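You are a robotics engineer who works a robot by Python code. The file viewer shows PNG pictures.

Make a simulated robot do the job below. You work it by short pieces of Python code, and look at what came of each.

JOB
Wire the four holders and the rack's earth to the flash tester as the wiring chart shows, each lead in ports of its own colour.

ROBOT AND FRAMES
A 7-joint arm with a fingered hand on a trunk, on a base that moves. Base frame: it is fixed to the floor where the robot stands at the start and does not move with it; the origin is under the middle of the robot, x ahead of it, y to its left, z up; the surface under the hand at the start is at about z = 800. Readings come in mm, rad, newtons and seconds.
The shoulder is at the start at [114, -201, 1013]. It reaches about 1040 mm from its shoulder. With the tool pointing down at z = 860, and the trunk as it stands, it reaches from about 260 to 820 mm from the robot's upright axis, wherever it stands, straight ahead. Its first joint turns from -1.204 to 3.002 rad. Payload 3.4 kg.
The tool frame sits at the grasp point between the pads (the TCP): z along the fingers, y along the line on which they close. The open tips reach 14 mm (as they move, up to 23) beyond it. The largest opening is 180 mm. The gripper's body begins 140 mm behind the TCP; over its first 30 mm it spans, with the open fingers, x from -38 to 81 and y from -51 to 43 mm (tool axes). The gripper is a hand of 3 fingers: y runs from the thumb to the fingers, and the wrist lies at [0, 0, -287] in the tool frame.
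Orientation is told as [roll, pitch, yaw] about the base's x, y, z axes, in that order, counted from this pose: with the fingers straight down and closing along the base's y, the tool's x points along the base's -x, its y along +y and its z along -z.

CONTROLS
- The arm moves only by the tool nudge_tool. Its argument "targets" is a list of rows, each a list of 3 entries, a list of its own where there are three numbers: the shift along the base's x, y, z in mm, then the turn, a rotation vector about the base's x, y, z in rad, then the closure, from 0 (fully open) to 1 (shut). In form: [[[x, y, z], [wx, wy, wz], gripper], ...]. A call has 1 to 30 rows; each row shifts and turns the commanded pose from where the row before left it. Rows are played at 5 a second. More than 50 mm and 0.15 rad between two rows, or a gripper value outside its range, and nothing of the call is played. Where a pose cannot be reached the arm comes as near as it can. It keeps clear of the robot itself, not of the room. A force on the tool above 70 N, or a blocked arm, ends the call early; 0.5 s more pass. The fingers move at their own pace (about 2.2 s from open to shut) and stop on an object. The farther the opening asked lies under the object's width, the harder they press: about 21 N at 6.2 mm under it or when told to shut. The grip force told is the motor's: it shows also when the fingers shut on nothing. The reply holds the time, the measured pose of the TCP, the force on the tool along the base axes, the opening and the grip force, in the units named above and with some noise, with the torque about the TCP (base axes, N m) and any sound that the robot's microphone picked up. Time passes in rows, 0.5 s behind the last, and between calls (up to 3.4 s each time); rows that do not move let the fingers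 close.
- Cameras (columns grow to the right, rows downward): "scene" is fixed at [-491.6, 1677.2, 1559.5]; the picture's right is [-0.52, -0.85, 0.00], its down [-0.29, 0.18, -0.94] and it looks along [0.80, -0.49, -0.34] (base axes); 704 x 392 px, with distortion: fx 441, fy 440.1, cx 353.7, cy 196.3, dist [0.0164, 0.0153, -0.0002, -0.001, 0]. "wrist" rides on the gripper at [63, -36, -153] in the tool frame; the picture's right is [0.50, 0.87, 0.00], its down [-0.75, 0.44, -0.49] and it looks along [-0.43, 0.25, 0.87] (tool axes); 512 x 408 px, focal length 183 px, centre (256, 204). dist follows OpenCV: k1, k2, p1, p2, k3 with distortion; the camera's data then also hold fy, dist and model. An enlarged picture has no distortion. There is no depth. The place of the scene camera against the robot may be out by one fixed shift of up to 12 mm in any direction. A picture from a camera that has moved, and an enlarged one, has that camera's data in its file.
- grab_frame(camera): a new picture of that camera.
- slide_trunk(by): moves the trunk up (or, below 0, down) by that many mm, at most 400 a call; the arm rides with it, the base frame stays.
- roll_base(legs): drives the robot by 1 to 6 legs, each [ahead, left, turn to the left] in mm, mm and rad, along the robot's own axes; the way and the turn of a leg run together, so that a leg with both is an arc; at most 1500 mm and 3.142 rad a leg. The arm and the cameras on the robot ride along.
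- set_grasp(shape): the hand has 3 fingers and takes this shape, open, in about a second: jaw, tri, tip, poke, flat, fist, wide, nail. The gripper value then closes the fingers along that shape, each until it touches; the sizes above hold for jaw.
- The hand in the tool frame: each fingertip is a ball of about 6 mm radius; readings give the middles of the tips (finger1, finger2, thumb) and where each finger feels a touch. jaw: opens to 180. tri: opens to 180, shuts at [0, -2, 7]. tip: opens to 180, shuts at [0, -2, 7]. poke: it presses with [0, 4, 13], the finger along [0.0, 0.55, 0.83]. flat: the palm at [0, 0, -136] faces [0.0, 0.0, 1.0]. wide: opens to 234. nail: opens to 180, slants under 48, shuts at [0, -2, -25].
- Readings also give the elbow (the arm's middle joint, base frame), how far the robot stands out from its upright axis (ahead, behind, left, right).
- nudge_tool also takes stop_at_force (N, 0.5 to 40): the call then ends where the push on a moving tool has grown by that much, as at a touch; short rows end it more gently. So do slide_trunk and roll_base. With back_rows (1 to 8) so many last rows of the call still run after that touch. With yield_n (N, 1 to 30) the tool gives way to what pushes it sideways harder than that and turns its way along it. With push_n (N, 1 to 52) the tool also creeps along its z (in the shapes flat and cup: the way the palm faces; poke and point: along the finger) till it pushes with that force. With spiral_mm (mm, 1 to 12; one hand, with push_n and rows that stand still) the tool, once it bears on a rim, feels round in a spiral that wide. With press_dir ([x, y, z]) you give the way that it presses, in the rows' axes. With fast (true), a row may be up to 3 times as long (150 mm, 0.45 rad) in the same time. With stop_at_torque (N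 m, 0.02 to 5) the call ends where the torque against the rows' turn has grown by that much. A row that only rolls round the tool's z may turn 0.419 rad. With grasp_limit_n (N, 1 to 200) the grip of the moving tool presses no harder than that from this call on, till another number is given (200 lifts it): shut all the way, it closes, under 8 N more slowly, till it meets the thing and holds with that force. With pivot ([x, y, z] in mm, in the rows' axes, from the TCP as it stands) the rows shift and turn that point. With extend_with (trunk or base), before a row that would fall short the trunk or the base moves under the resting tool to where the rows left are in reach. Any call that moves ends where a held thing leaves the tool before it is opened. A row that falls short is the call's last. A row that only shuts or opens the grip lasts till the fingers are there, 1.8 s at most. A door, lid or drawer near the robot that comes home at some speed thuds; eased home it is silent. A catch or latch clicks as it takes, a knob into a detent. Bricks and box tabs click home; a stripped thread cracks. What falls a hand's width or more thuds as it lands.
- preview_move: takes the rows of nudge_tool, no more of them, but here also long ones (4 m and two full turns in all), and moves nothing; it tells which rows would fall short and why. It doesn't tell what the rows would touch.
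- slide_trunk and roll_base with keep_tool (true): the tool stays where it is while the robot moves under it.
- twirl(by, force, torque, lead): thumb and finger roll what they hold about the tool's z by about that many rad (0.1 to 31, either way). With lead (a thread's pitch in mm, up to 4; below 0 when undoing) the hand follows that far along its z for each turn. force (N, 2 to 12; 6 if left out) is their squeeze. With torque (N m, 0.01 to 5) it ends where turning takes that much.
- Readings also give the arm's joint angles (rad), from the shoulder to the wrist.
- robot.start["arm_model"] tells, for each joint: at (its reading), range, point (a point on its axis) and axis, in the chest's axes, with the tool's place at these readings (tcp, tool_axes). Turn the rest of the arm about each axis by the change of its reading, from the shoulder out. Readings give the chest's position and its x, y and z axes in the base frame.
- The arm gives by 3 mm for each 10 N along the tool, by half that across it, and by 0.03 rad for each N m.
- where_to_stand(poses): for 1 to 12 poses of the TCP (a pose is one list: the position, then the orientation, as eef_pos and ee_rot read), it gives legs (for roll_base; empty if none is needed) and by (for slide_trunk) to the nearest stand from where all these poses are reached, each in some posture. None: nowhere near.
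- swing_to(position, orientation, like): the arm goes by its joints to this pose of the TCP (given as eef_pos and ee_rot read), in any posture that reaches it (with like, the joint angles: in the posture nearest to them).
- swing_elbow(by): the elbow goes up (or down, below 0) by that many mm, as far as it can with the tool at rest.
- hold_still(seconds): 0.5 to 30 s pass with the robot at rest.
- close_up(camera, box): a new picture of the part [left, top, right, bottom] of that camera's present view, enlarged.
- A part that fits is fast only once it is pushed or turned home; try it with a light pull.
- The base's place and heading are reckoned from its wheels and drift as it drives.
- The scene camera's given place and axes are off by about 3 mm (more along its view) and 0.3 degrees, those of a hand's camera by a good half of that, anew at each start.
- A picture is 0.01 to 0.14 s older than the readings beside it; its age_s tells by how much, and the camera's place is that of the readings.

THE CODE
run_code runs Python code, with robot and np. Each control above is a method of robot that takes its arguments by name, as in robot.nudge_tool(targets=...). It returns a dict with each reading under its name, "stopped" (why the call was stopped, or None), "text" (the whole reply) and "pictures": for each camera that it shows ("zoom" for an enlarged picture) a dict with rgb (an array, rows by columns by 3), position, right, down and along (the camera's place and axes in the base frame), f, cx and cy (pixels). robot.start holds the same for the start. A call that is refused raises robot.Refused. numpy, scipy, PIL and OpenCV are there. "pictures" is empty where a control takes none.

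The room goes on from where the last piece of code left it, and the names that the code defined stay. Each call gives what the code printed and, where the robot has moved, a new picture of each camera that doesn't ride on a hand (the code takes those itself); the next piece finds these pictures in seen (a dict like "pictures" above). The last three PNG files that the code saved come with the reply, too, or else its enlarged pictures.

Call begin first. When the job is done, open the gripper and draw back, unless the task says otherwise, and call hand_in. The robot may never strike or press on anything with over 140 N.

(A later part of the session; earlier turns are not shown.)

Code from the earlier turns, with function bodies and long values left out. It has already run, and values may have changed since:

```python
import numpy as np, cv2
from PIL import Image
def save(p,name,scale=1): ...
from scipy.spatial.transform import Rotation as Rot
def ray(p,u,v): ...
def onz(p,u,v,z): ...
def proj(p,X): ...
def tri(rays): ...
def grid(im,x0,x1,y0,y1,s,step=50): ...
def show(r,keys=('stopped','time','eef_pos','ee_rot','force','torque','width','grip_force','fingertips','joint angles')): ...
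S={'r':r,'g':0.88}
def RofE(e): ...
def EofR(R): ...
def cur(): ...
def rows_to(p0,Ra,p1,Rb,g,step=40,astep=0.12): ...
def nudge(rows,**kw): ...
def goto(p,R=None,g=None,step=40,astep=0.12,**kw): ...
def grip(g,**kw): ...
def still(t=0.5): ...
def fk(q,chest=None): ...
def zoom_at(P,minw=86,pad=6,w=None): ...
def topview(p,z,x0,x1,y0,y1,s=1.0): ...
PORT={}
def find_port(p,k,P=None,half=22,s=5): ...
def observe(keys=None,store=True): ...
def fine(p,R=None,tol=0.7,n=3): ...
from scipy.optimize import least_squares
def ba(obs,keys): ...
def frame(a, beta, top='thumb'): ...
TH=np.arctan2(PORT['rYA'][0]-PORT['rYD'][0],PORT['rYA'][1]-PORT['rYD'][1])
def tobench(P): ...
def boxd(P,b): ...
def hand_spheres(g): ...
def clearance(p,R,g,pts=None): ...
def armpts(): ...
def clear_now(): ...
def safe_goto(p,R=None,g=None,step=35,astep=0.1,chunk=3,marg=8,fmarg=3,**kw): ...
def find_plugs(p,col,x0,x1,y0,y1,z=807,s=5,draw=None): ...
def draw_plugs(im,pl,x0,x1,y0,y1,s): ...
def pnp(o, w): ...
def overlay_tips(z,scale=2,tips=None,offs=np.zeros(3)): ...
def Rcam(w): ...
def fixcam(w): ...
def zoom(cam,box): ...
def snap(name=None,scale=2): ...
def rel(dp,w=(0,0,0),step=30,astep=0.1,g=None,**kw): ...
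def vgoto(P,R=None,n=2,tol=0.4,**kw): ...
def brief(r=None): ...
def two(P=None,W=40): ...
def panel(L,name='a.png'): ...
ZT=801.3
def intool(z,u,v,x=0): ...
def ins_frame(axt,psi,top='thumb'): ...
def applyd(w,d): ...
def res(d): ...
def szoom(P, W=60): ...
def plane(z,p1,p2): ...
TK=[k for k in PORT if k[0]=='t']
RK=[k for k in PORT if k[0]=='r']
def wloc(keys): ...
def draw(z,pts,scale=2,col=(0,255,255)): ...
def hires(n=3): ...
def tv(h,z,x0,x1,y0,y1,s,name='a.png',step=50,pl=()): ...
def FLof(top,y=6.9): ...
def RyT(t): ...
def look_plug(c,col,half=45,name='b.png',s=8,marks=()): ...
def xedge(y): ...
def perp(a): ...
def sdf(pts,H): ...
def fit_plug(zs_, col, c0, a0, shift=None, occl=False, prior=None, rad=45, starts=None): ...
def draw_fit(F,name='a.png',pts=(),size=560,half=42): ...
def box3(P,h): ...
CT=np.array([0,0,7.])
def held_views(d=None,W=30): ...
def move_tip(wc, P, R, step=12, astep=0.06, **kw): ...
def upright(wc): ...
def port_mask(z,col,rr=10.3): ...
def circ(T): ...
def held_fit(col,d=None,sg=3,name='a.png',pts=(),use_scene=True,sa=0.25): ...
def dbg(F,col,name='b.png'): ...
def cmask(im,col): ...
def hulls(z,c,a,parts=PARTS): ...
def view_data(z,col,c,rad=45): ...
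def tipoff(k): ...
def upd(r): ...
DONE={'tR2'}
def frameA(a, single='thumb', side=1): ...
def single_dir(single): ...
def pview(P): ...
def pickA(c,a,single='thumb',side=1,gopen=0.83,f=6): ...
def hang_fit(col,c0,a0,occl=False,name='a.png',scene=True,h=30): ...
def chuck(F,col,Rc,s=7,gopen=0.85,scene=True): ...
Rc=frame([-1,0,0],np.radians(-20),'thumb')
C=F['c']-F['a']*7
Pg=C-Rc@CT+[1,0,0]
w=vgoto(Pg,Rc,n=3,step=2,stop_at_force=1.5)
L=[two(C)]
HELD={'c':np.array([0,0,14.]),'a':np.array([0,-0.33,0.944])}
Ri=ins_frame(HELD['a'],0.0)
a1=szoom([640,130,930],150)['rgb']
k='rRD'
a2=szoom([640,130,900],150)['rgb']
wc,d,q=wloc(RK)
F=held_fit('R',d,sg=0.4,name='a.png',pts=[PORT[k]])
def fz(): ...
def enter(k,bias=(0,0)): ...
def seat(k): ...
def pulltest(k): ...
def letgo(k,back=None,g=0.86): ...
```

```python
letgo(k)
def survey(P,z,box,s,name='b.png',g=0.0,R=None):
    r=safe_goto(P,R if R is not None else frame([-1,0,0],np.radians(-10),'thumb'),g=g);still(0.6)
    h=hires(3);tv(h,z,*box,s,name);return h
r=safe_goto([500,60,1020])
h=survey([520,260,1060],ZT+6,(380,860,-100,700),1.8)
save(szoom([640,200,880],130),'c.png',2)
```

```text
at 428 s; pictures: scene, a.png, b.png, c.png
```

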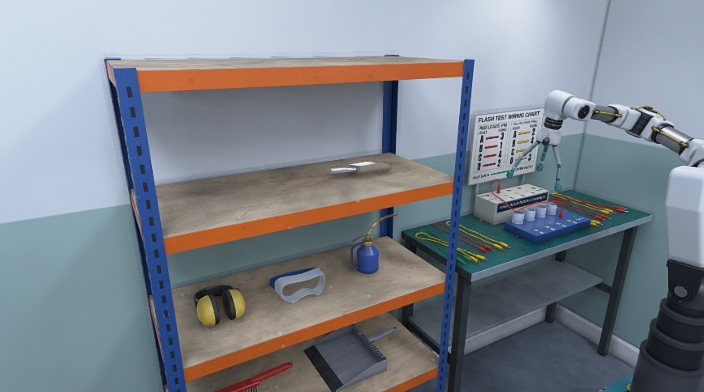

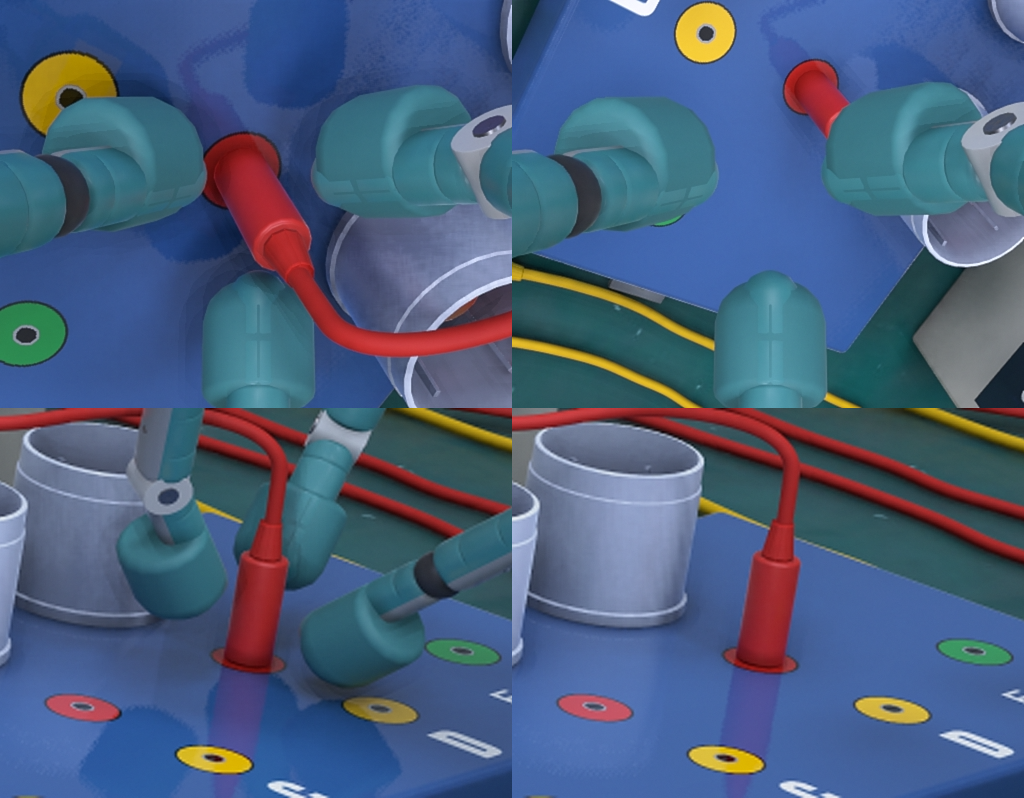

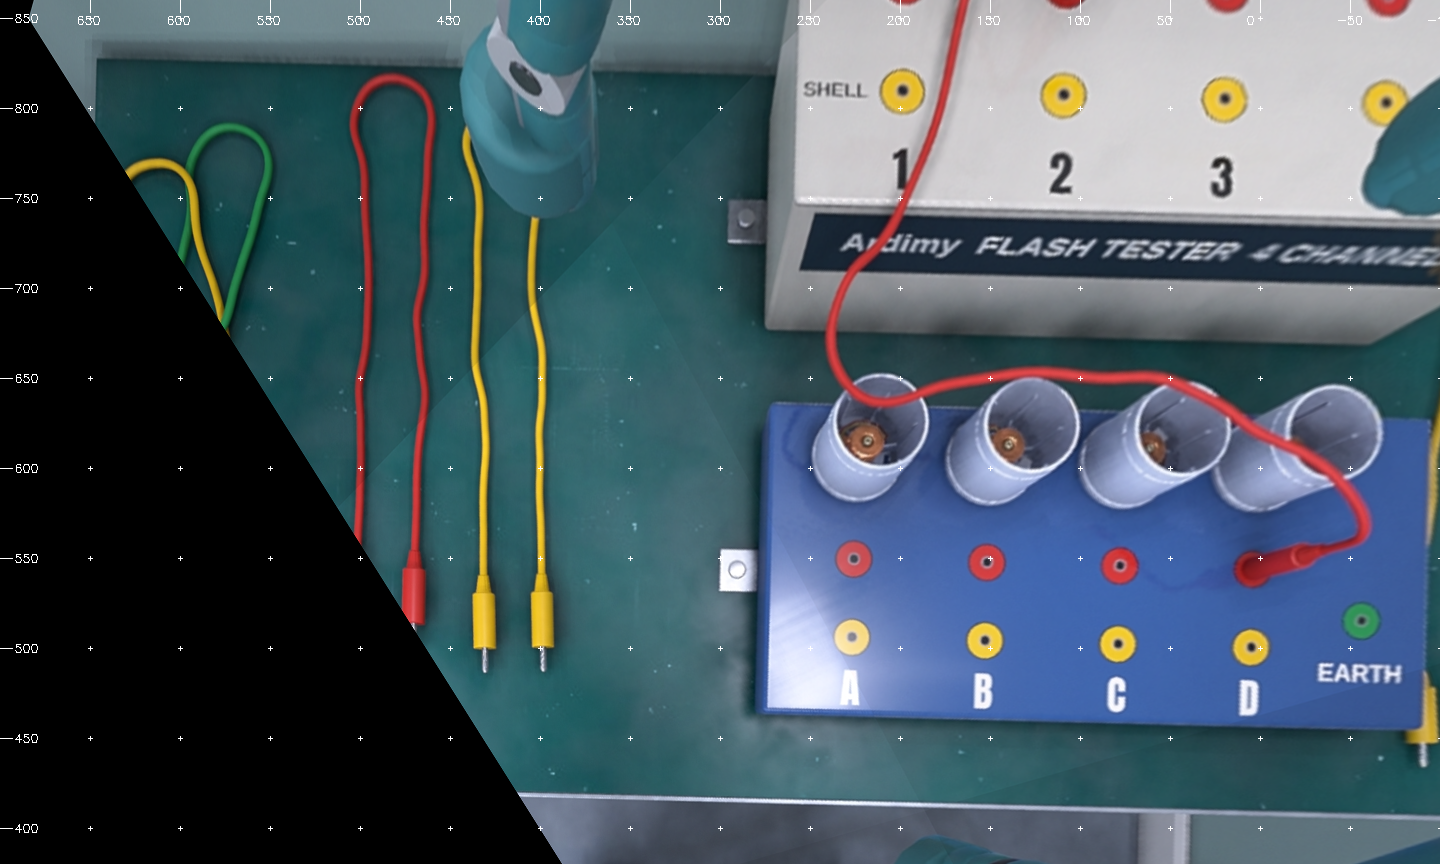

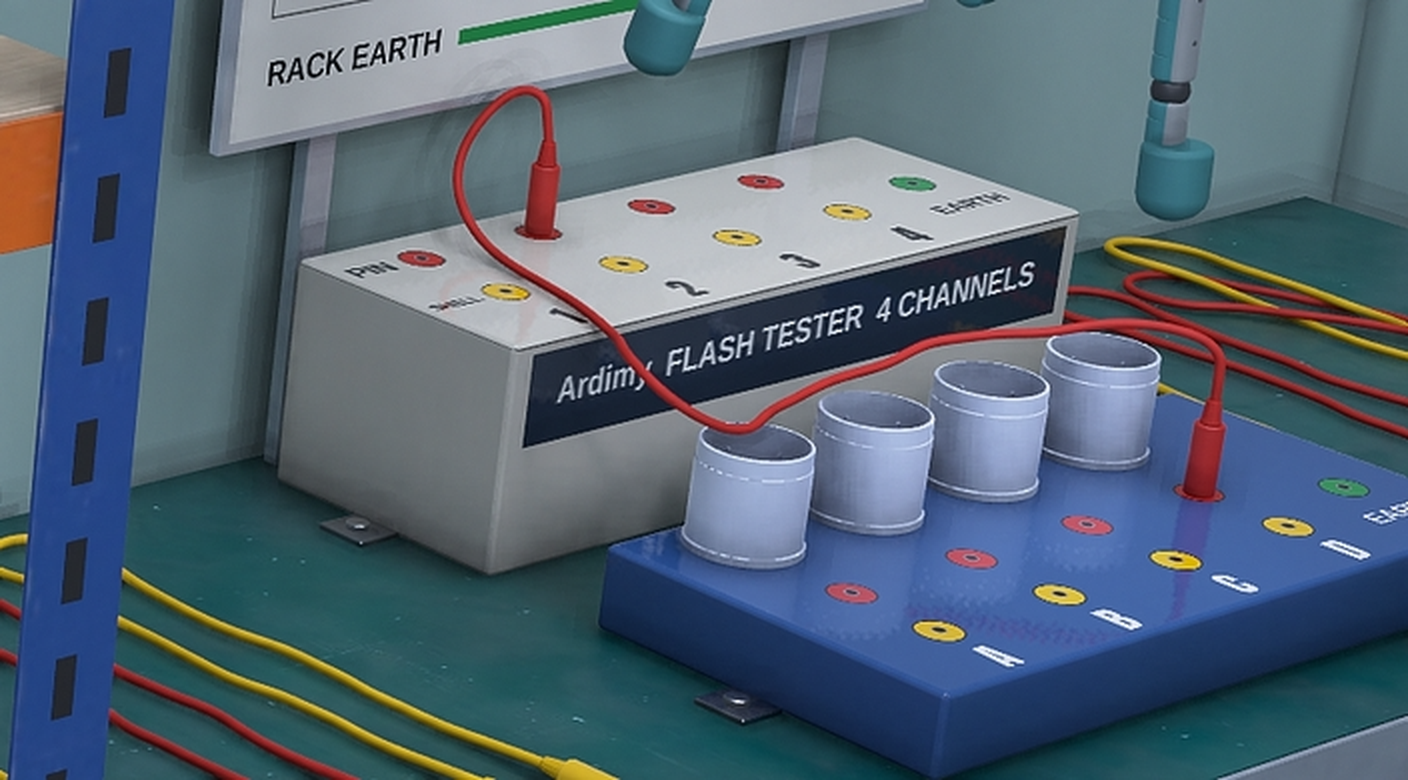

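```python
ex=np.array([np.cos(TH),-np.sin(TH),0]);ey=np.array([np.sin(TH),np.cos(TH),0])
LM={}
for k_ in 'ABCD': LM['rL'+k_]=dict(P=PORT['rY'+k_]-ex*26,hx=12,hy=11)
LM['rLE']=dict(P=PORT['rGE']-ex*27,hx=8,hy=25)
for k_ in '1234': LM['tL'+k_]=dict(P=PORT['tY'+k_]-ex*32,hx=12,hy=10)
LM['tLE']=dict(P=PORT['tGE']-ex*29,hx=8,hy=25)
LM['tLS']=dict(P=PORT['tY1']+ey*27,hx=6,hy=15)
LM['tLP']=dict(P=PORT['tR1']+ey*26,hx=8,hy=14)
SL=5
def lmview(k,w,d=None,m=0):
    l=LM[k];P=l['P'];z=zoom_at(P+np.array([[1,1,0],[-1,-1,0],[1,-1,0],[-1,1,0]])*[l['hx']+m+6,l['hy']+m+6,0],w=w,pad=1)
    if d is not None: z=applyd(z,d)
    return topview(z,P[2],P[0]-l['hx']-m,P[0]+l['hx']+m,P[1]-l['hy']-m,P[1]+l['hy']+m,SL),z
CAND={k:[] for k in LM}
for P in ([500,200,1010],[560,60,1010],[660,230,1050]):
    r=safe_goto(P,frame([-1,0,0],np.radians(-10),'thumb'),g=0.0);still(0.6);w=snap()
    for grp,keys in (('r',RK),('t',TK)):
        o=observe([x for x in keys if x not in DONE],store=False)
        d,e=pnp(o,w) if len(o)>=4 else (None,0);print(grp,len(o),None if d is None else d.round(3),e)
        for k_ in LM:
            if k_[0]==grp: CAND[k_].append(lmview(k_,w,d)[0] if d is not None else None)
rows=[]
for i in range(3):
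    rows.append(np.hstack([cv2.copyMakeBorder(CAND[k_][i] if CAND[k_][i] is not None else np.zeros((LM[k_]['hx']*2*SL,LM[k_]['hy']*2*SL,3),np.uint8),0,130-LM[k_]['hx']*2*SL,0,4,cv2.BORDER_CONSTANT) for k_ in LM]))
Image.fromarray(np.vstack(rows)).save('a.png')
```

```text
r 7 [-1.694e+00 -3.174e+00 -1.222e+00 -1.000e-03 -3.000e-03  0.000e+00] 0.3098290496498408
t 8 [-0.913 -3.226 -0.856  0.    -0.    -0.   ] 0.1884633230441828
r 6 [ 0.238 -1.347 -0.737 -0.007 -0.     0.   ] 0.4740757386377089
t 7 [ 0.412 -3.616  0.06   0.     0.     0.   ] 0.21636050516619376
r 3 None 0
t 8 [-9.070e-01 -3.464e+00  8.900e-02 -1.000e-03 -1.000e-03  1.000e-03] 0.2247553647601591
at 436 s; pictures: scene, a.png
```

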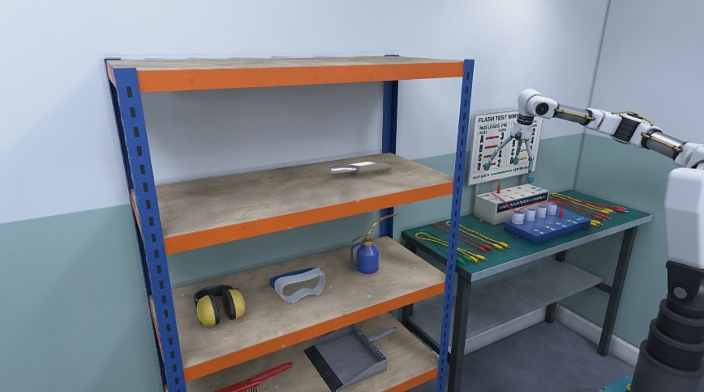

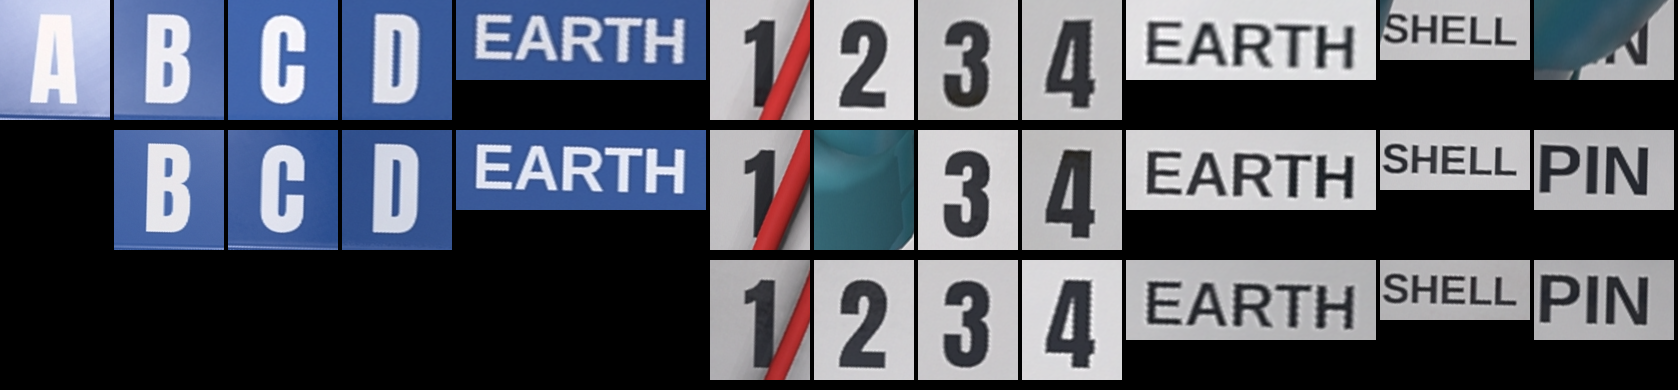

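```python
def hp(im):
    g_=im[...,0].astype(np.float32);return cv2.GaussianBlur(g_,(0,0),1.2)-cv2.GaussianBlur(g_,(0,0),12)
pick={'rLA':0,'rLB':1,'rLC':1,'rLD':1,'rLE':1,'tL2':2,'tL3':2,'tL4':1,'tLE':1,'tLS':2,'tLP':2}
for k_,i in pick.items(): LM[k_]['T']=hp(CAND[k_][i])
MAP=dict(PORT);MAP.update({k_:LM[k_]['P'] for k_ in pick})
def inview(w,P,mg=14):
    uv=proj(w,P);return (P-w['position'])@w['along']>20 and mg<uv[0]<512-mg and mg<uv[1]<408-mg
def find_lm(k,w,off=np.zeros(3),m=9):
    l=LM[k];P=l['P']+off;hx,hy=l['hx']+m,l['hy']+m
    z=zoom_at(P+np.array([[1,1,0],[-1,-1,0],[1,-1,0],[-1,1,0]])*[hx,hy,0],w=w,pad=1)
    im=topview(z,P[2],P[0]-hx,P[0]+hx,P[1]-hy,P[1]+hy,SL)
    C=cv2.matchTemplate(hp(im),l['T'],cv2.TM_CCOEFF_NORMED);_,mx,_,(u,v)=cv2.minMaxLoc(C)
    if mx<0.82 or u in(0,C.shape[1]-1) or v in(0,C.shape[0]-1): return None
    du=0.5*(C[v,u-1]-C[v,u+1])/(C[v,u-1]-2*mx+C[v,u+1]);dv=0.5*(C[v-1,u]-C[v+1,u])/(C[v-1,u]-2*mx+C[v+1,u])
    return P+[m-(v+dv)/SL,m-(u+du)/SL,0],mx
def pnp(o,w,d0=np.zeros(6)):
    c=np.array(w['position'])
    def res(d):
        Rd=Rot.from_rotvec(d[3:]).as_matrix();out=[]
        for k,(X,_) in o.items():
            v=X-c;v=Rd@v/np.linalg.norm(v);out+=list(np.cross(MAP[k]-c-d[:3],v)/(0.1 if k in PORT else 0.16))
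        return np.r_[out,(d[:3]-d0[:3])/3,(d[3:]-d0[3:])/0.005]
    s=least_squares(res,d0.copy(),x_scale=[1,1,1,.003,.003,.003],loss='soft_l1',f_scale=2.0);return s.x,np.sqrt(np.mean(s.fun**2))
S['d']=np.array([0,-3,0,0,0,0.])
def wloc(keys):
    w=snap();grp=keys[0][0];o={};off=-S['d'][:3].copy()
    for k in keys:
        if k in DONE or not inview(w,PORT[k]+off): continue
        z=zoom_at(PORT[k]+off+np.array([[20,20,0],[-20,20,0],[20,-20,0],[-20,-20,0]]),w=w,pad=1)
        b=find_port(z,k,P=PORT[k]+off)
        if b is not None: o[k]=b
    for k in pick:
        if k[0]==grp and len(o)<7 and inview(w,MAP[k]+off,20):
            b=find_lm(k,w,off)
            if b is not None: o[k]=b
    d,e=pnp(o,w,np.r_[S['d'][:3],0,0,0]) if len(o)>=1 else (S['d'],-1)
    if len(o)>=3: S['d']=d
    S['o']=o
    return applyd(w,d),d,(len(o),round(float(e),2))
w=snap()
for k_ in pick:
    if inview(w,MAP[k_]):
        b=find_lm(k_,w);print(k_,None if b is None else ((b[0]-MAP[k_]).round(2),round(b[1],2)))
c=np.array([531,484,ZT+6]);Ra=frameA([-1,0,0])
r=safe_goto([560,400,1000],Ra);r=safe_goto(c+[15,0,85],Ra,g=0.6);still(0.6);print(clear_now(),S['r']['joint angles'])
pl=look_plug(c,'R',half=50,s=7,name='a.png');print(pl)
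```

```text
rLA None
rLB (array([0.29, 4.17, 0.  ]), 0.99)
rLC (array([0.16, 4.06, 0.  ]), 0.82)
rLD None
rLE None
tL2 (array([0.28, 3.83, 0.  ]), 0.99)
tL3 (array([0.17, 3.95, 0.  ]), 1.0)
tL4 (array([0.02, 4.12, 0.  ]), 0.99)
tLE (array([-0.1 ,  4.26,  0.  ]), 0.98)
tLS (array([0.39, 3.65, 0.  ]), 0.99)
tLP (array([0.32, 3.62, 0.  ]), 0.99)
{'finger': (86.9, 'table'), 'palm': (143.7, 'shelf'), 'wrist': (123.7, 'shelf'), 'camera': (210.6, 'shelf'), 'forearm': (132.6, 'shelf'), 'upperarm': (269.2, 'rack')} [1.655, -0.164, -1.52, 1.225, 1.543, -1.618, -0.188]
[(array([530.84399341, 499.85143367, 807.3       ]), array([-0.9998647 ,  0.01644927,  0.        ])), (array([530.25006415, 467.55757378, 807.3       ]), array([-0.99987041,  0.01609877,  0.        ]))]
at 444 s; pictures: scene, a.png
```

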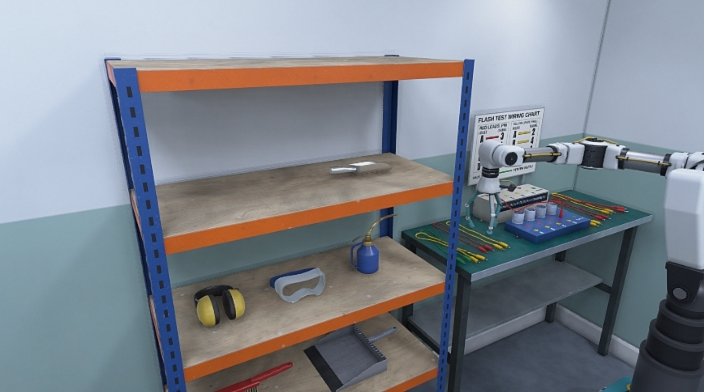

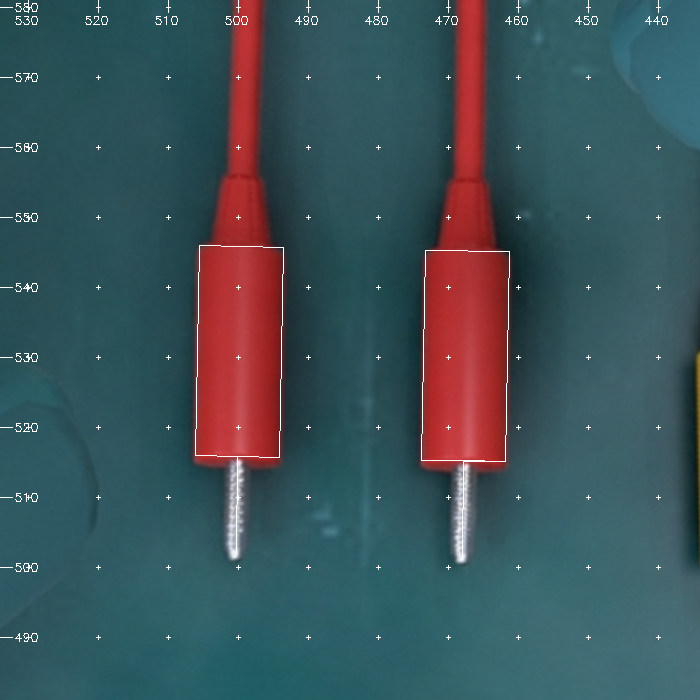

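```python
def hangout(y,out=69,lift=6,Rh=None):
    r=rel([-2,0,lift],step=3)
    if r['stopped']: return False
    w=snap();tgt=np.array([xedge(y)-42,y,ZT+8+lift])
    dw=np.zeros(3) if Rh is None else Rot.from_matrix(Rh@w['R'].T).as_rotvec()
    r=rel(tgt-(w['tcp']+w['R']@S['G']),dw,step=7,astep=0.06,stop_at_force=2);brief()
    if r['stopped']: return False
    r=rel([42-out,0,-8-lift],step=4,stop_at_force=1.5)
    grip(0.75);rel([-6,0,40],step=15);still(1.5)
    return True
def view_hang(col,y,tilt=28,top='thumb',scene=True):
    Ph=np.array([xedge(y)-18,y,745.])
    Rc=frame([-1,0,0],np.radians(-tilt),top)
    r=safe_goto(Ph-Rc[:,2]*75+[-12,0,0],Rc,g=0.6);still(1.0);print(clear_now(),S['r']['joint angles'])
    return hang_fit(col,Ph,[-0.15,0,-1],scene=scene,h=36)
c,a=pl[1]
Ra=pickA(c,a)
if hangout(467):
    F=view_hang('R',467)
save(szoom([560,420,820],150),'b.png',1.5)
```

```text
plan {'finger': (10.5, 'table'), 'palm': (127.8, 'table'), 'wrist': (139.3, 'shelf'), 'camera': (148.8, 'table')}
aim [-0.2  0.1 16. ]
STOP: stopped in row 11: the force on the tool changed by as much as was ask
down [ 0.2  1.4 -1.1]
time: 452.4 | eef_pos: [530.3, 471.4, 813.8] | ee_rot: [-0.002, -0.001, -0.014] | force: [-0.1, -0.1, -0.3] | mean force: [-0.11, 0.02, 0.07] | torque: [0.01, 0.0, 0.01] | width: 12.7 | grip_force: 6.4 | fingertips: [[5.7, 5.2, 5.9], [-4.9, 5.6, 6.8], [0.3, -13.3, 6.7]] | touch: [[4.5, 1.7, 6.5], [-3.9, 2.2, 7.2], [0.0, -11.6, 7.6]]
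time: 460.2 | eef_pos: [373.8, 471.2, 823.4] | ee_rot: [-0.002, -0.001, -0.014] | force: [-0.2, -0.2, -0.2] | torque: [-0.01, 0.0, 0.01] | width: 10.0 | grip_force: 5.6 | fingertips: [[5.2, 5.2, 6.0], [-4.6, 5.1, 6.8], [0.3, -13.3, 6.7]] | touch: [[2.3, 2.9, 6.9], [-1.7, 4.0, 7.0], [-0.3, -10.8, 8.2]]
{'finger': (45.4, 'table'), 'palm': (159.2, 'table'), 'wrist': (228.6, 'shelf'), 'camera': (195.1, 'table'), 'forearm': (202.4, 'rack'), 'upperarm': (209.4, 'rack')} [1.517, -0.133, -1.862, 2.128, 0.941, -1.754, 2.3]
hang [385.4 465.2 736.5] [-0.295 -0.013 -0.955] [ 3.4 -2.9 -0.1] [(207, 304), (393, 497)]
at 472 s; pictures: scene, a.png, b.png
```

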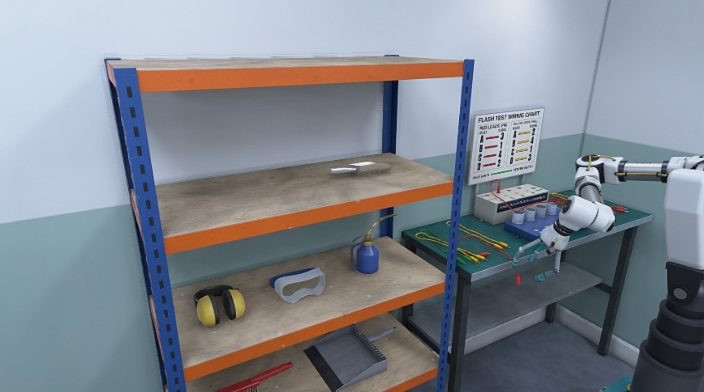

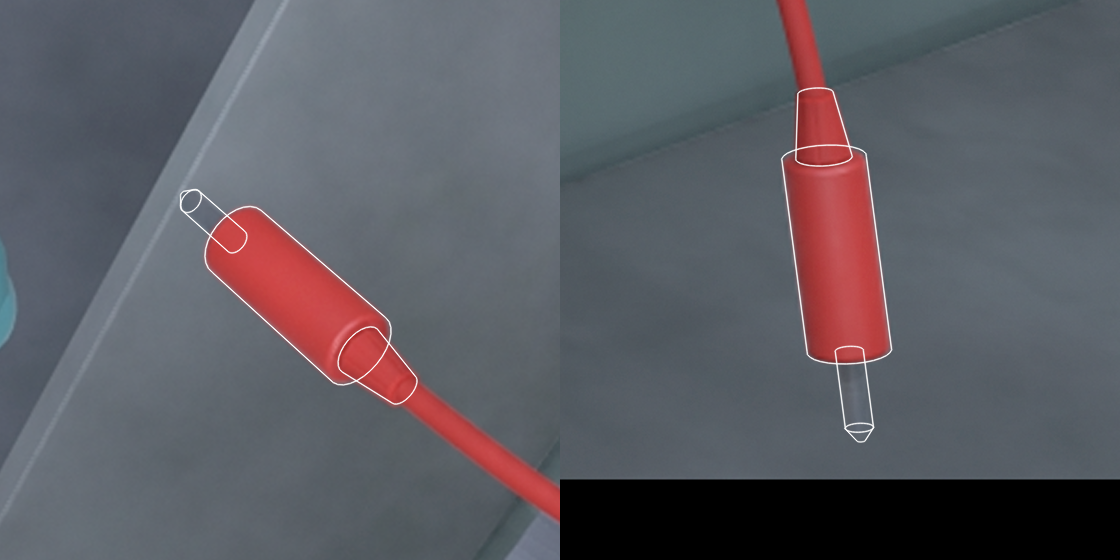

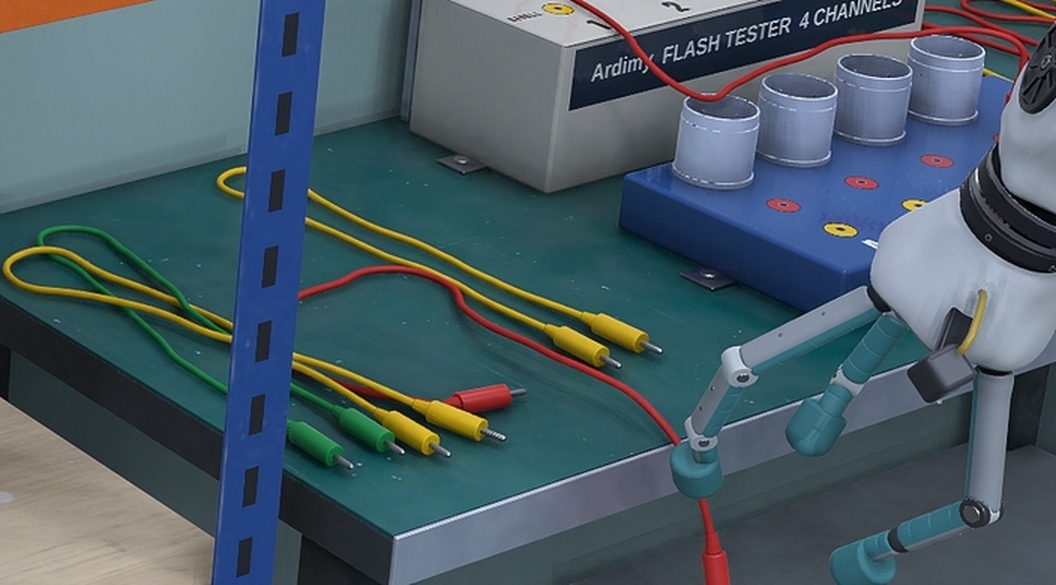

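```python
def chuck(F,col,Rc,s=7,gopen=0.85,scene=True,back=None,deep=0.8):
    back=np.array([-1.,0,0]) if back is None else np.array(back,float)
    C=F['c']-F['a']*s;Pg=C-Rc@CT;print('plan',clearance(Pg,Rc,gopen))
    r=safe_goto(Pg+back*36+[0,0,16],Rc,g=gopen,step=20)
    if r is None: return None
    vgoto(Pg+back*26+[0,0,6],Rc,n=1,step=10);still(0.8)
    F=hang_fit(col,F['c'],F['a'],occl=True,scene=scene,name=None)
    Pg=F['c']-F['a']*s-Rc@CT
    w=vgoto(Pg+back*14+[0,0,1],Rc,n=2,step=10)
    r=rel(Pg+back*2-w['tcp'],step=2.5,stop_at_force=1.5);still(0.6)
    F=hang_fit(col,F['c'],F['a'],occl=True,scene=scene,name='a.png')
    C=F['c']-F['a']*s;Pg=C-Rc@CT-back*deep
    w=vgoto(Pg,Rc,n=3,tol=0.7,step=2,stop_at_force=1.5);print('at',(w['tcp']-Pg).round(1))
    L=[two(C)]
    S['g']=1.0
    r=upd(robot.nudge_tool(targets=[[[0,0,0],[0,0,0],1.0]]*3,grasp_limit_n=6))
    r=upd(robot.nudge_tool(targets=[[[0,0,0],[0,0,0],1.0]]*4,grasp_limit_n=14));brief();print('circ',circ(r['fingertips']).round(1));L.append(two(C))
    panel(L,'b.png')
    return F
Rc=frame([-1,0,0],np.radians(-15),'thumb')
F=chuck(F,'R',Rc)
```

```text
plan {'finger': (5.2, 'table'), 'palm': (79.1, 'table'), 'wrist': (174.5, 'shelf'), 'camera': (119.7, 'table')}
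hang [386.1 465.8 737.2] [-0.297 -0.014 -0.955] [ 4.2 -2.3 -0.1] [(194, 341), (130, 198)]
hang [384.6 465.7 737.1] [-0.298 -0.01  -0.955] [ 3.  -2.9 -0.1] [(210, 321), (387, 485)]
at [0.4 0.5 1.7]
time: 482.6 | eef_pos: [384.5, 463.8, 750.3] | ee_rot: [0.268, -0.005, -1.571] | force: [-1.0, 0.9, 0.3] | mean force: [-0.05, 0.01, 0.28] | torque: [0.02, 0.01, -0.02] | width: 11.5 | grip_force: 13.7 | fingertips: [[9.0, 5.3, 6.9], [-9.2, 5.0, 7.6], [0.5, -8.2, 5.2]] | touch: [[5.2, 3.7, 6.3], [-5.2, 3.5, 6.5], [-0.5, -4.8, 7.2]]
circ [-0.   1.6]
at 483 s; pictures: scene, a.png, b.png
```

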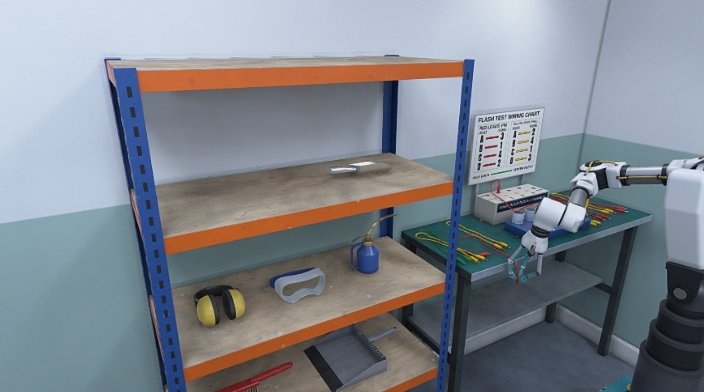

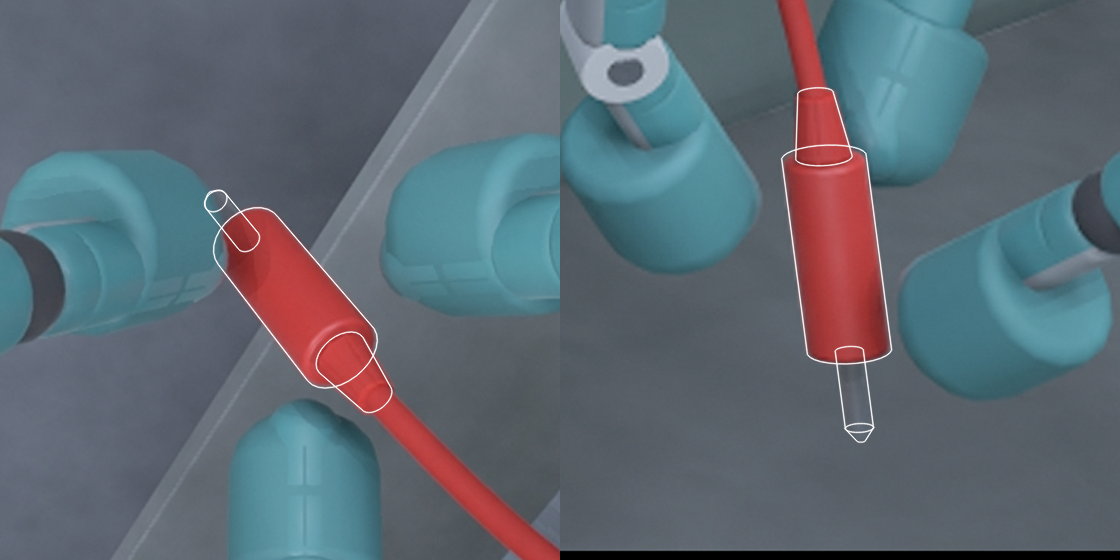

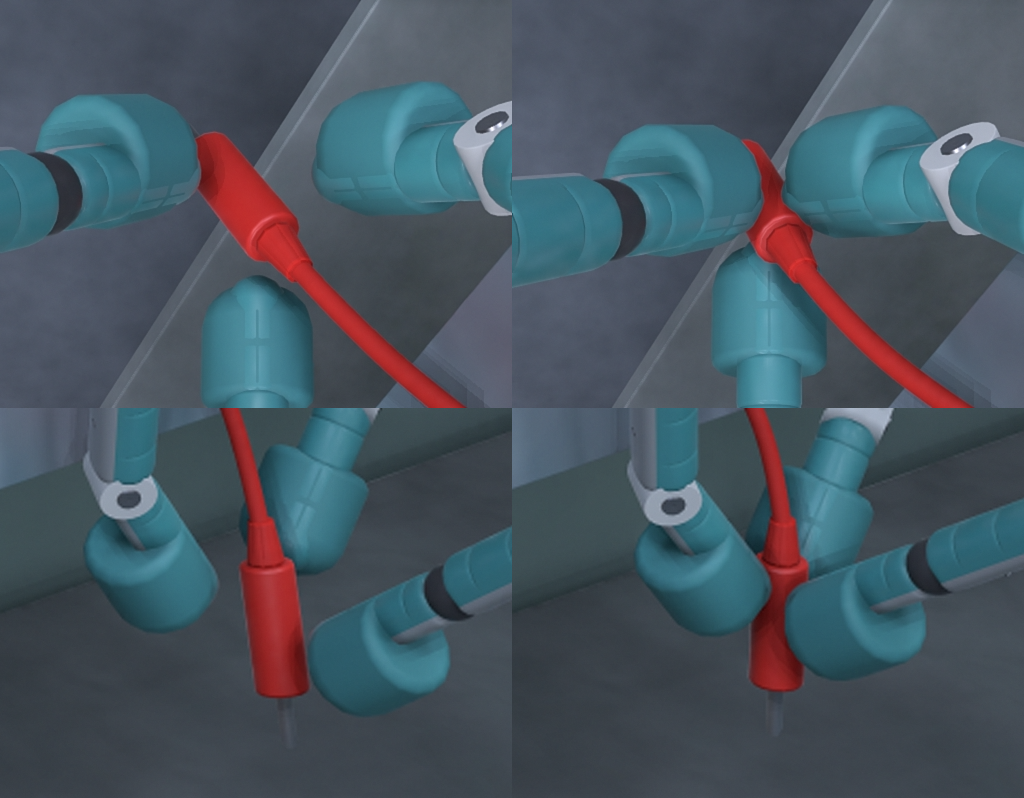

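```python
def newheld(dl=17):
    global HELD
    HELD={'c':np.array([0,0,14.]),'a':np.array([0,-np.sin(np.radians(dl)),np.cos(np.radians(dl))])};HELD['tip']=HELD['c']+29*HELD['a']
def hover(k,Ri,via,col,hz=36):
    for P in via:
        r=safe_goto(P,Ri,step=22)
        if r is None: return None
    r=safe_goto(PORT[k]+[-8,0,85]-Ri@HELD['tip'],Ri,step=20)
    if r is None: return None
    r=safe_goto(PORT[k]+[0,0,hz]-Ri@HELD['tip'],Ri,step=12);still(0.8);brief();print(clear_now())
    wc,d,q=wloc(TK if k[0]=='t' else RK);print(d.round(3),q)
    F=held_fit(col,d,sg=0.4,name='a.png',pts=[PORT[k]]);print('tip-port',(F['c']+29*F['a']-PORT[k]).round(1))
    save(szoom([630,max(100,min(300,PORT[k][1]+60)),880],150),'b.png',1.5)
    return F
newheld();Ri=ins_frame(HELD['a'],0.0);k='tR1'
r=rel([-8,0,45],step=10,stop_at_force=3)
F=hover(k,Ri,[[400,465,900],[520,450,1060],[660,330,1070]],'R')
```

```text
time: 498.2 | eef_pos: [767.6, 226.7, 979.8] | ee_rot: [0.29, 0.004, -1.572] | force: [0.2, 0.1, 0.1] | mean force: [-0.15, 0.17, -0.02] | torque: [-0.01, 0.02, 0.02] | width: 10.7 | grip_force: 14.1 | fingertips: [[8.1, 5.6, 6.1], [-7.8, 6.1, 5.7], [0.2, -7.6, 7.6]] | touch: [[5.2, 4.3, 5.9], [-5.0, 5.0, 5.4], [-0.3, -4.9, 8.0]]
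{'finger': (17.0, 'chart'), 'palm': (33.7, 'chart'), 'wrist': (48.6, 'chart'), 'camera': (97.2, 'chart'), 'forearm': (60.0, 'chart'), 'upperarm': (287.6, 'holders')}
[-3.840e-01 -2.447e+00 -2.000e-02 -0.000e+00 -0.000e+00  1.000e-03] (6, 0.1)
held c [ 0.69 -0.69 13.11] a [ 0.003 -0.266  0.964] tip [ 0.77 -8.41 41.06] circ [0.  1.5] world a [ 0.018  0.007 -1.   ] sh [ 0.48 -0.73 -0.12] [(163, 700), (164, 455)]
tip-port [-0.1  0.4 36.5]
at 498 s; pictures: scene, a.png, b.png
```

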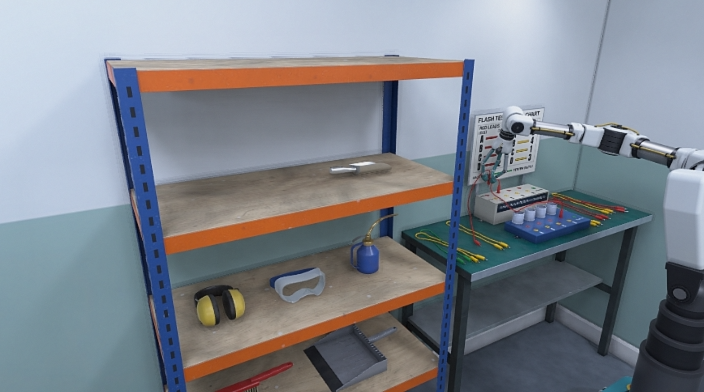

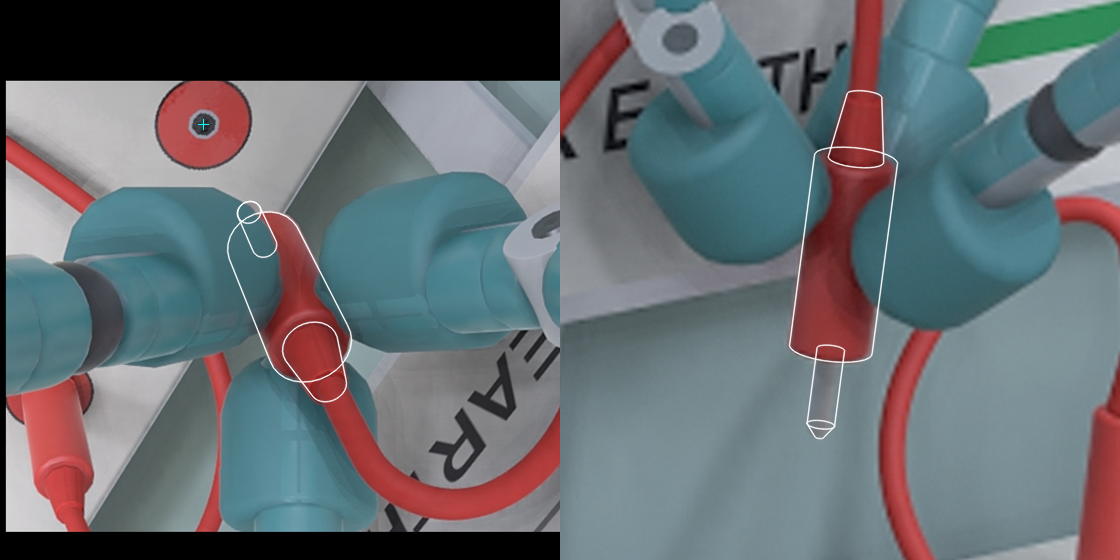

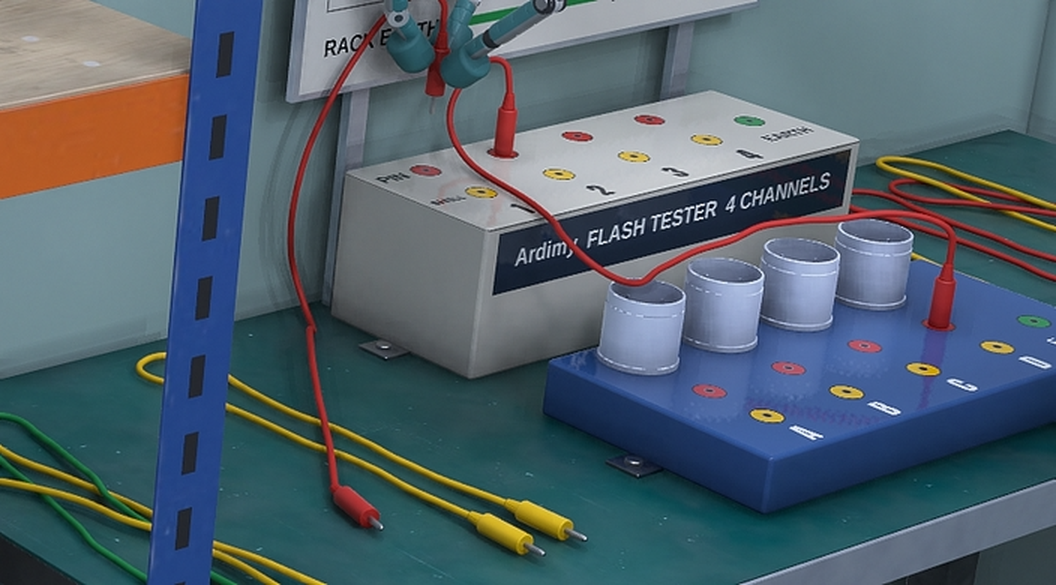

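```python
def finish(k,back=None):
    ok=False
    if enter(k):
        if seat(k):
            ok=pulltest(k);print('holds',ok)
    if ok:
        letgo(k,back);save(szoom([630,max(100,min(300,PORT[k][1]+60)),880],150),'b.png',1.5)
    else: panel([two(PORT[k]+[0,0,15],30)])
    return ok
finish(k)
```

```text
hover [-0.33  0.04  3.04] (5, 0.12) tilt 1.0
STOP: stopped in row 10: the force on the tool changed by as much as was ask
enter [ 0.2  -0.31 -5.57] (5, 0.16) f 1.18
NOTE: heard: snap
seat [(np.float64(-6.2), 3.8), (np.float64(-9.1), 4.5), (np.float64(-9.9), 5.8), (np.float64(-10.7), 8.2), (np.float64(-11.4), 9.6), (np.float64(-12.0), 11.0), (np.float64(-15.9), 8.8), (np.float64(-16.1), 11.1), (np.float64(-16.4), 14.1)] [  0.1   0.  -16.4]
time: 517.4 | eef_pos: [768.4, 227.0, 927.9] | ee_rot: [0.301, 0.003, -1.571] | force: [-0.2, -0.6, 14.7] | mean force: [0.86, -1.01, 14.08] | torque: [-0.04, -0.03, -0.01] | width: 11.0 | grip_force: 21.2 | fingertips: [[8.0, 7.6, 6.4], [-7.6, 7.0, 6.1], [0.6, -7.1, 5.7]] | touch: [[4.9, 4.7, 5.5], [-4.7, 5.9, 5.7], [-0.6, -3.8, 6.3]]
pull [10.4, 7.2, 2.4, 1.4, -0.1, -2.8] [  0.   -0.2 -14.8]
holds True
at 535 s; pictures: scene, a.png, b.png
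```

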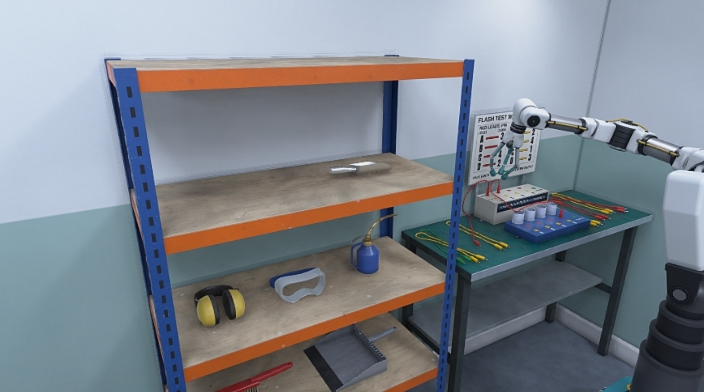

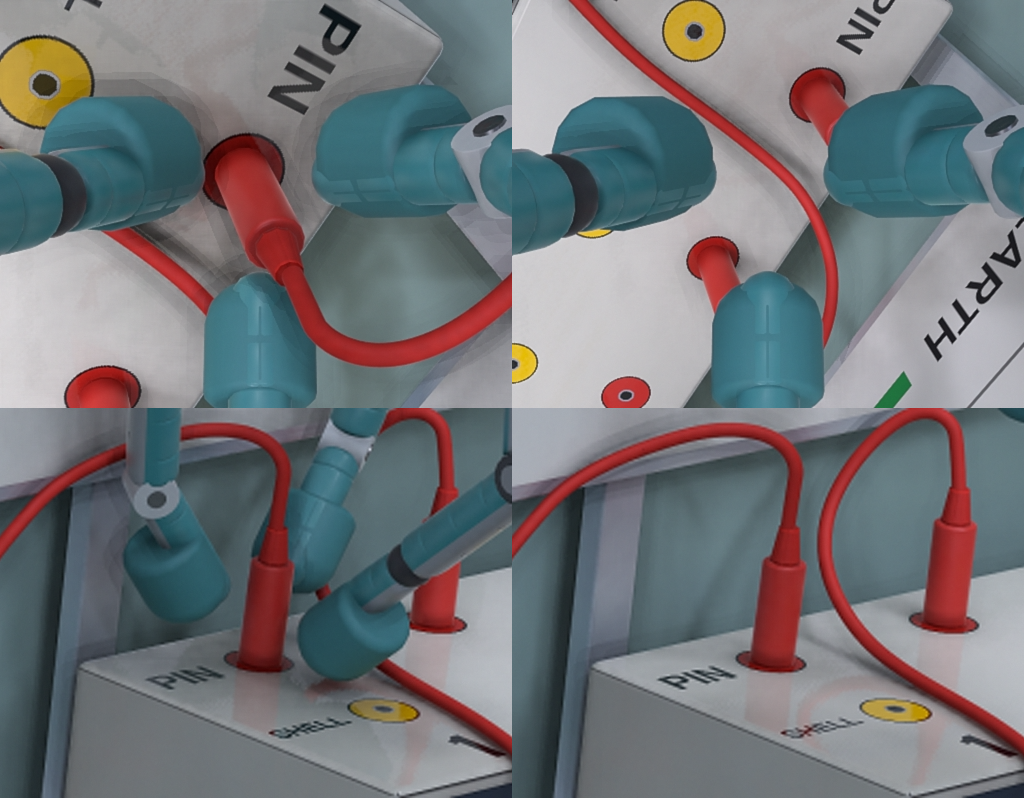

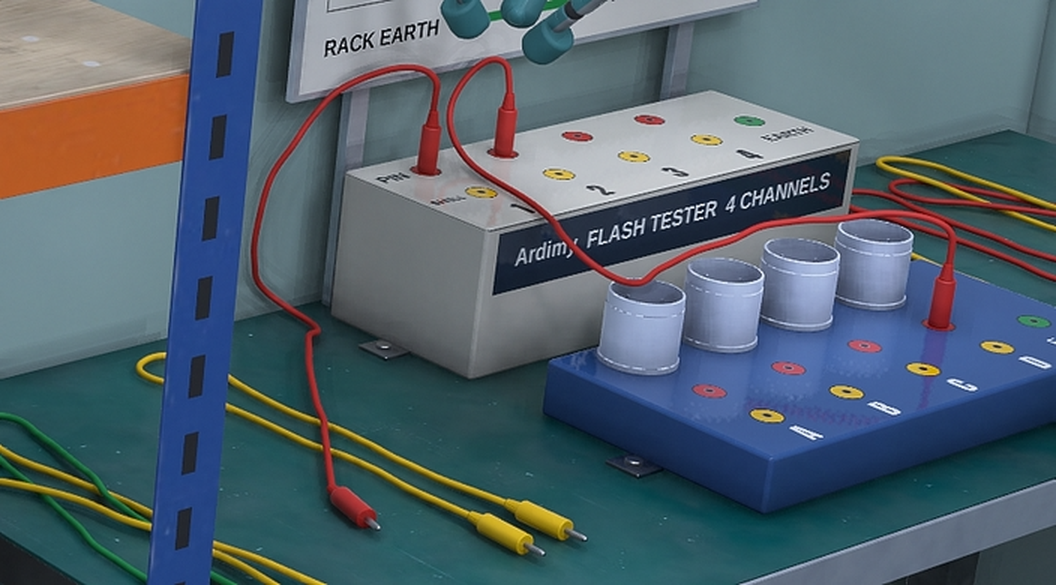

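```python
def find(col,c,a=(-1,0,0),single='thumb',side=1,half=55,via=None,dz=85):
    c=np.array([c[0],c[1],ZT+6.]);Ra=frameA(a,single,side)
    for P in (via or []): 
        if safe_goto(P,Ra) is None: return None
    r=safe_goto(c+Ra@np.array([-14,8,0])+[0,0,dz],Ra,g=0.55);still(0.6);print(clear_now(),S['r']['joint angles'])
    pl=look_plug(c,col,half=half,s=6,name='a.png');print([(p.round(1).tolist(),a.round(3).tolist()) for p,a in pl]);return pl
r=safe_goto([660,280,1050])
pl=find('R',[560,495],via=[[570,450,1000]])
```

```text
{'finger': (90.7, 'table'), 'palm': (126.7, 'shelf'), 'wrist': (107.2, 'shelf'), 'camera': (193.5, 'shelf'), 'forearm': (115.9, 'shelf'), 'upperarm': (271.6, 'rack')} [1.651, -0.267, -1.497, 1.004, 1.513, -1.625, -0.307]
[([583.6, 474.4, 807.3], [-0.954, 0.298, 0.0])]
at 543 s; pictures: scene, a.png
```

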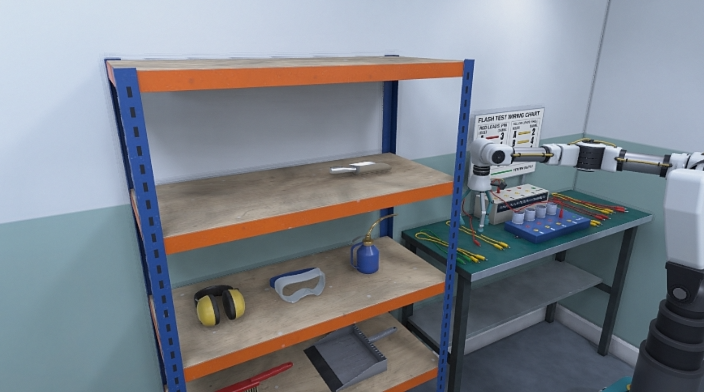

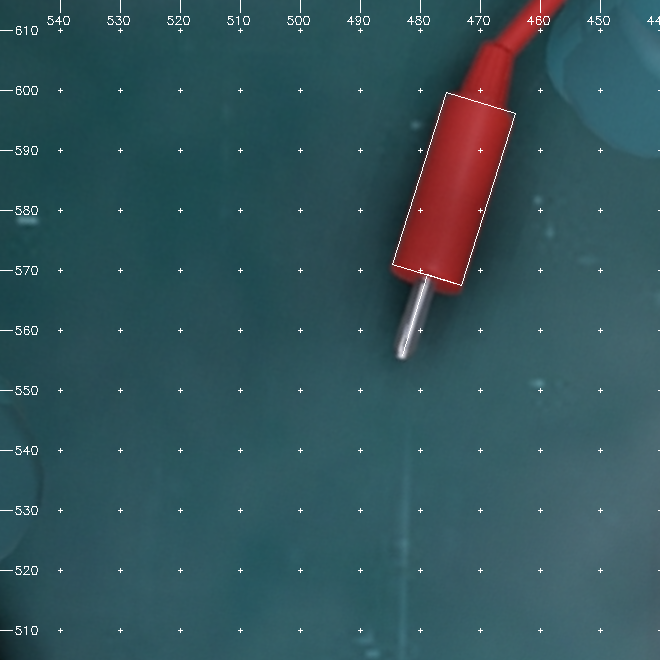

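```python
c,a=pl[0]
Ra=pickA(c,a)
r=rel([-2,0,22],step=4)
if not r['stopped']:
    w=snap();r=rel(np.array([470,365,ZT+28])-(w['tcp']+w['R']@S['G']),step=10,stop_at_force=2);brief()
    save(szoom([600,350,850],150),'b.png',1.5)
    if not r['stopped'] and hangout(355,lift=6):
        F=view_hang('R',355,tilt=22)
save(szoom([560,320,830],150),'c.png',1.5)
```

```text
plan {'finger': (10.5, 'table'), 'palm': (127.8, 'table'), 'wrist': (131.2, 'shelf'), 'camera': (148.8, 'table')}
aim [-0.4 -0.8 15.1]
STOP: stopped in row 11: the force on the tool changed by as much as was ask
down [-0.1  0.1 -1.2]
time: 553.4 | eef_pos: [585.2, 476.9, 815.7] | ee_rot: [-0.002, -0.001, -0.306] | force: [-0.4, 0.1, 0.7] | mean force: [-0.23, 0.04, 0.6] | torque: [-0.01, -0.01, 0.01] | width: 14.8 | grip_force: 5.8 | fingertips: [[5.2, 5.7, 4.2], [-5.6, 6.0, 5.5], [-0.4, -13.3, 7.2]] | touch: [[4.2, 2.4, 6.0], [-5.2, 2.4, 5.8], [0.8, -9.9, 7.9]]
time: 562.6 | eef_pos: [471.6, 366.9, 837.4] | ee_rot: [-0.002, -0.001, -0.306] | force: [0.6, 0.9, -0.8] | torque: [0.0, 0.02, 0.04] | width: 14.1 | grip_force: 5.8 | fingertips: [[5.2, 5.7, 4.2], [-5.6, 6.0, 5.5], [-0.4, -13.3, 7.2]] | touch: [[3.5, 2.4, 5.8], [-4.3, 2.8, 5.6], [-0.3, -10.1, 7.8]]
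time: 568.2 | eef_pos: [372.8, 358.6, 823.6] | ee_rot: [-0.002, -0.001, -0.306] | force: [-0.1, 0.1, 0.9] | torque: [0.03, 0.0, -0.05] | width: 14.1 | grip_force: 6.4 | fingertips: [[5.2, 5.7, 4.2], [-5.6, 6.0, 5.5], [-0.4, -13.3, 7.2]] | touch: [[3.4, 1.5, 5.7], [-3.7, 2.0, 5.7], [-0.2, -10.5, 7.5]]
{'finger': (40.0, 'table'), 'palm': (156.1, 'table'), 'wrist': (256.0, 'table'), 'camera': (190.9, 'table'), 'forearm': (179.3, 'rack'), 'upperarm': (186.3, 'rack')} [1.459, 0.195, -1.773, 2.382, 0.942, -1.787, 2.175]
hang [384.8 345.5 731.7] [-0.248  0.038 -0.968] [ 2.9 -3.5 -0.2] [(195, 271), (383, 473)]
at 579 s; pictures: scene, b.png, a.png, c.png
```

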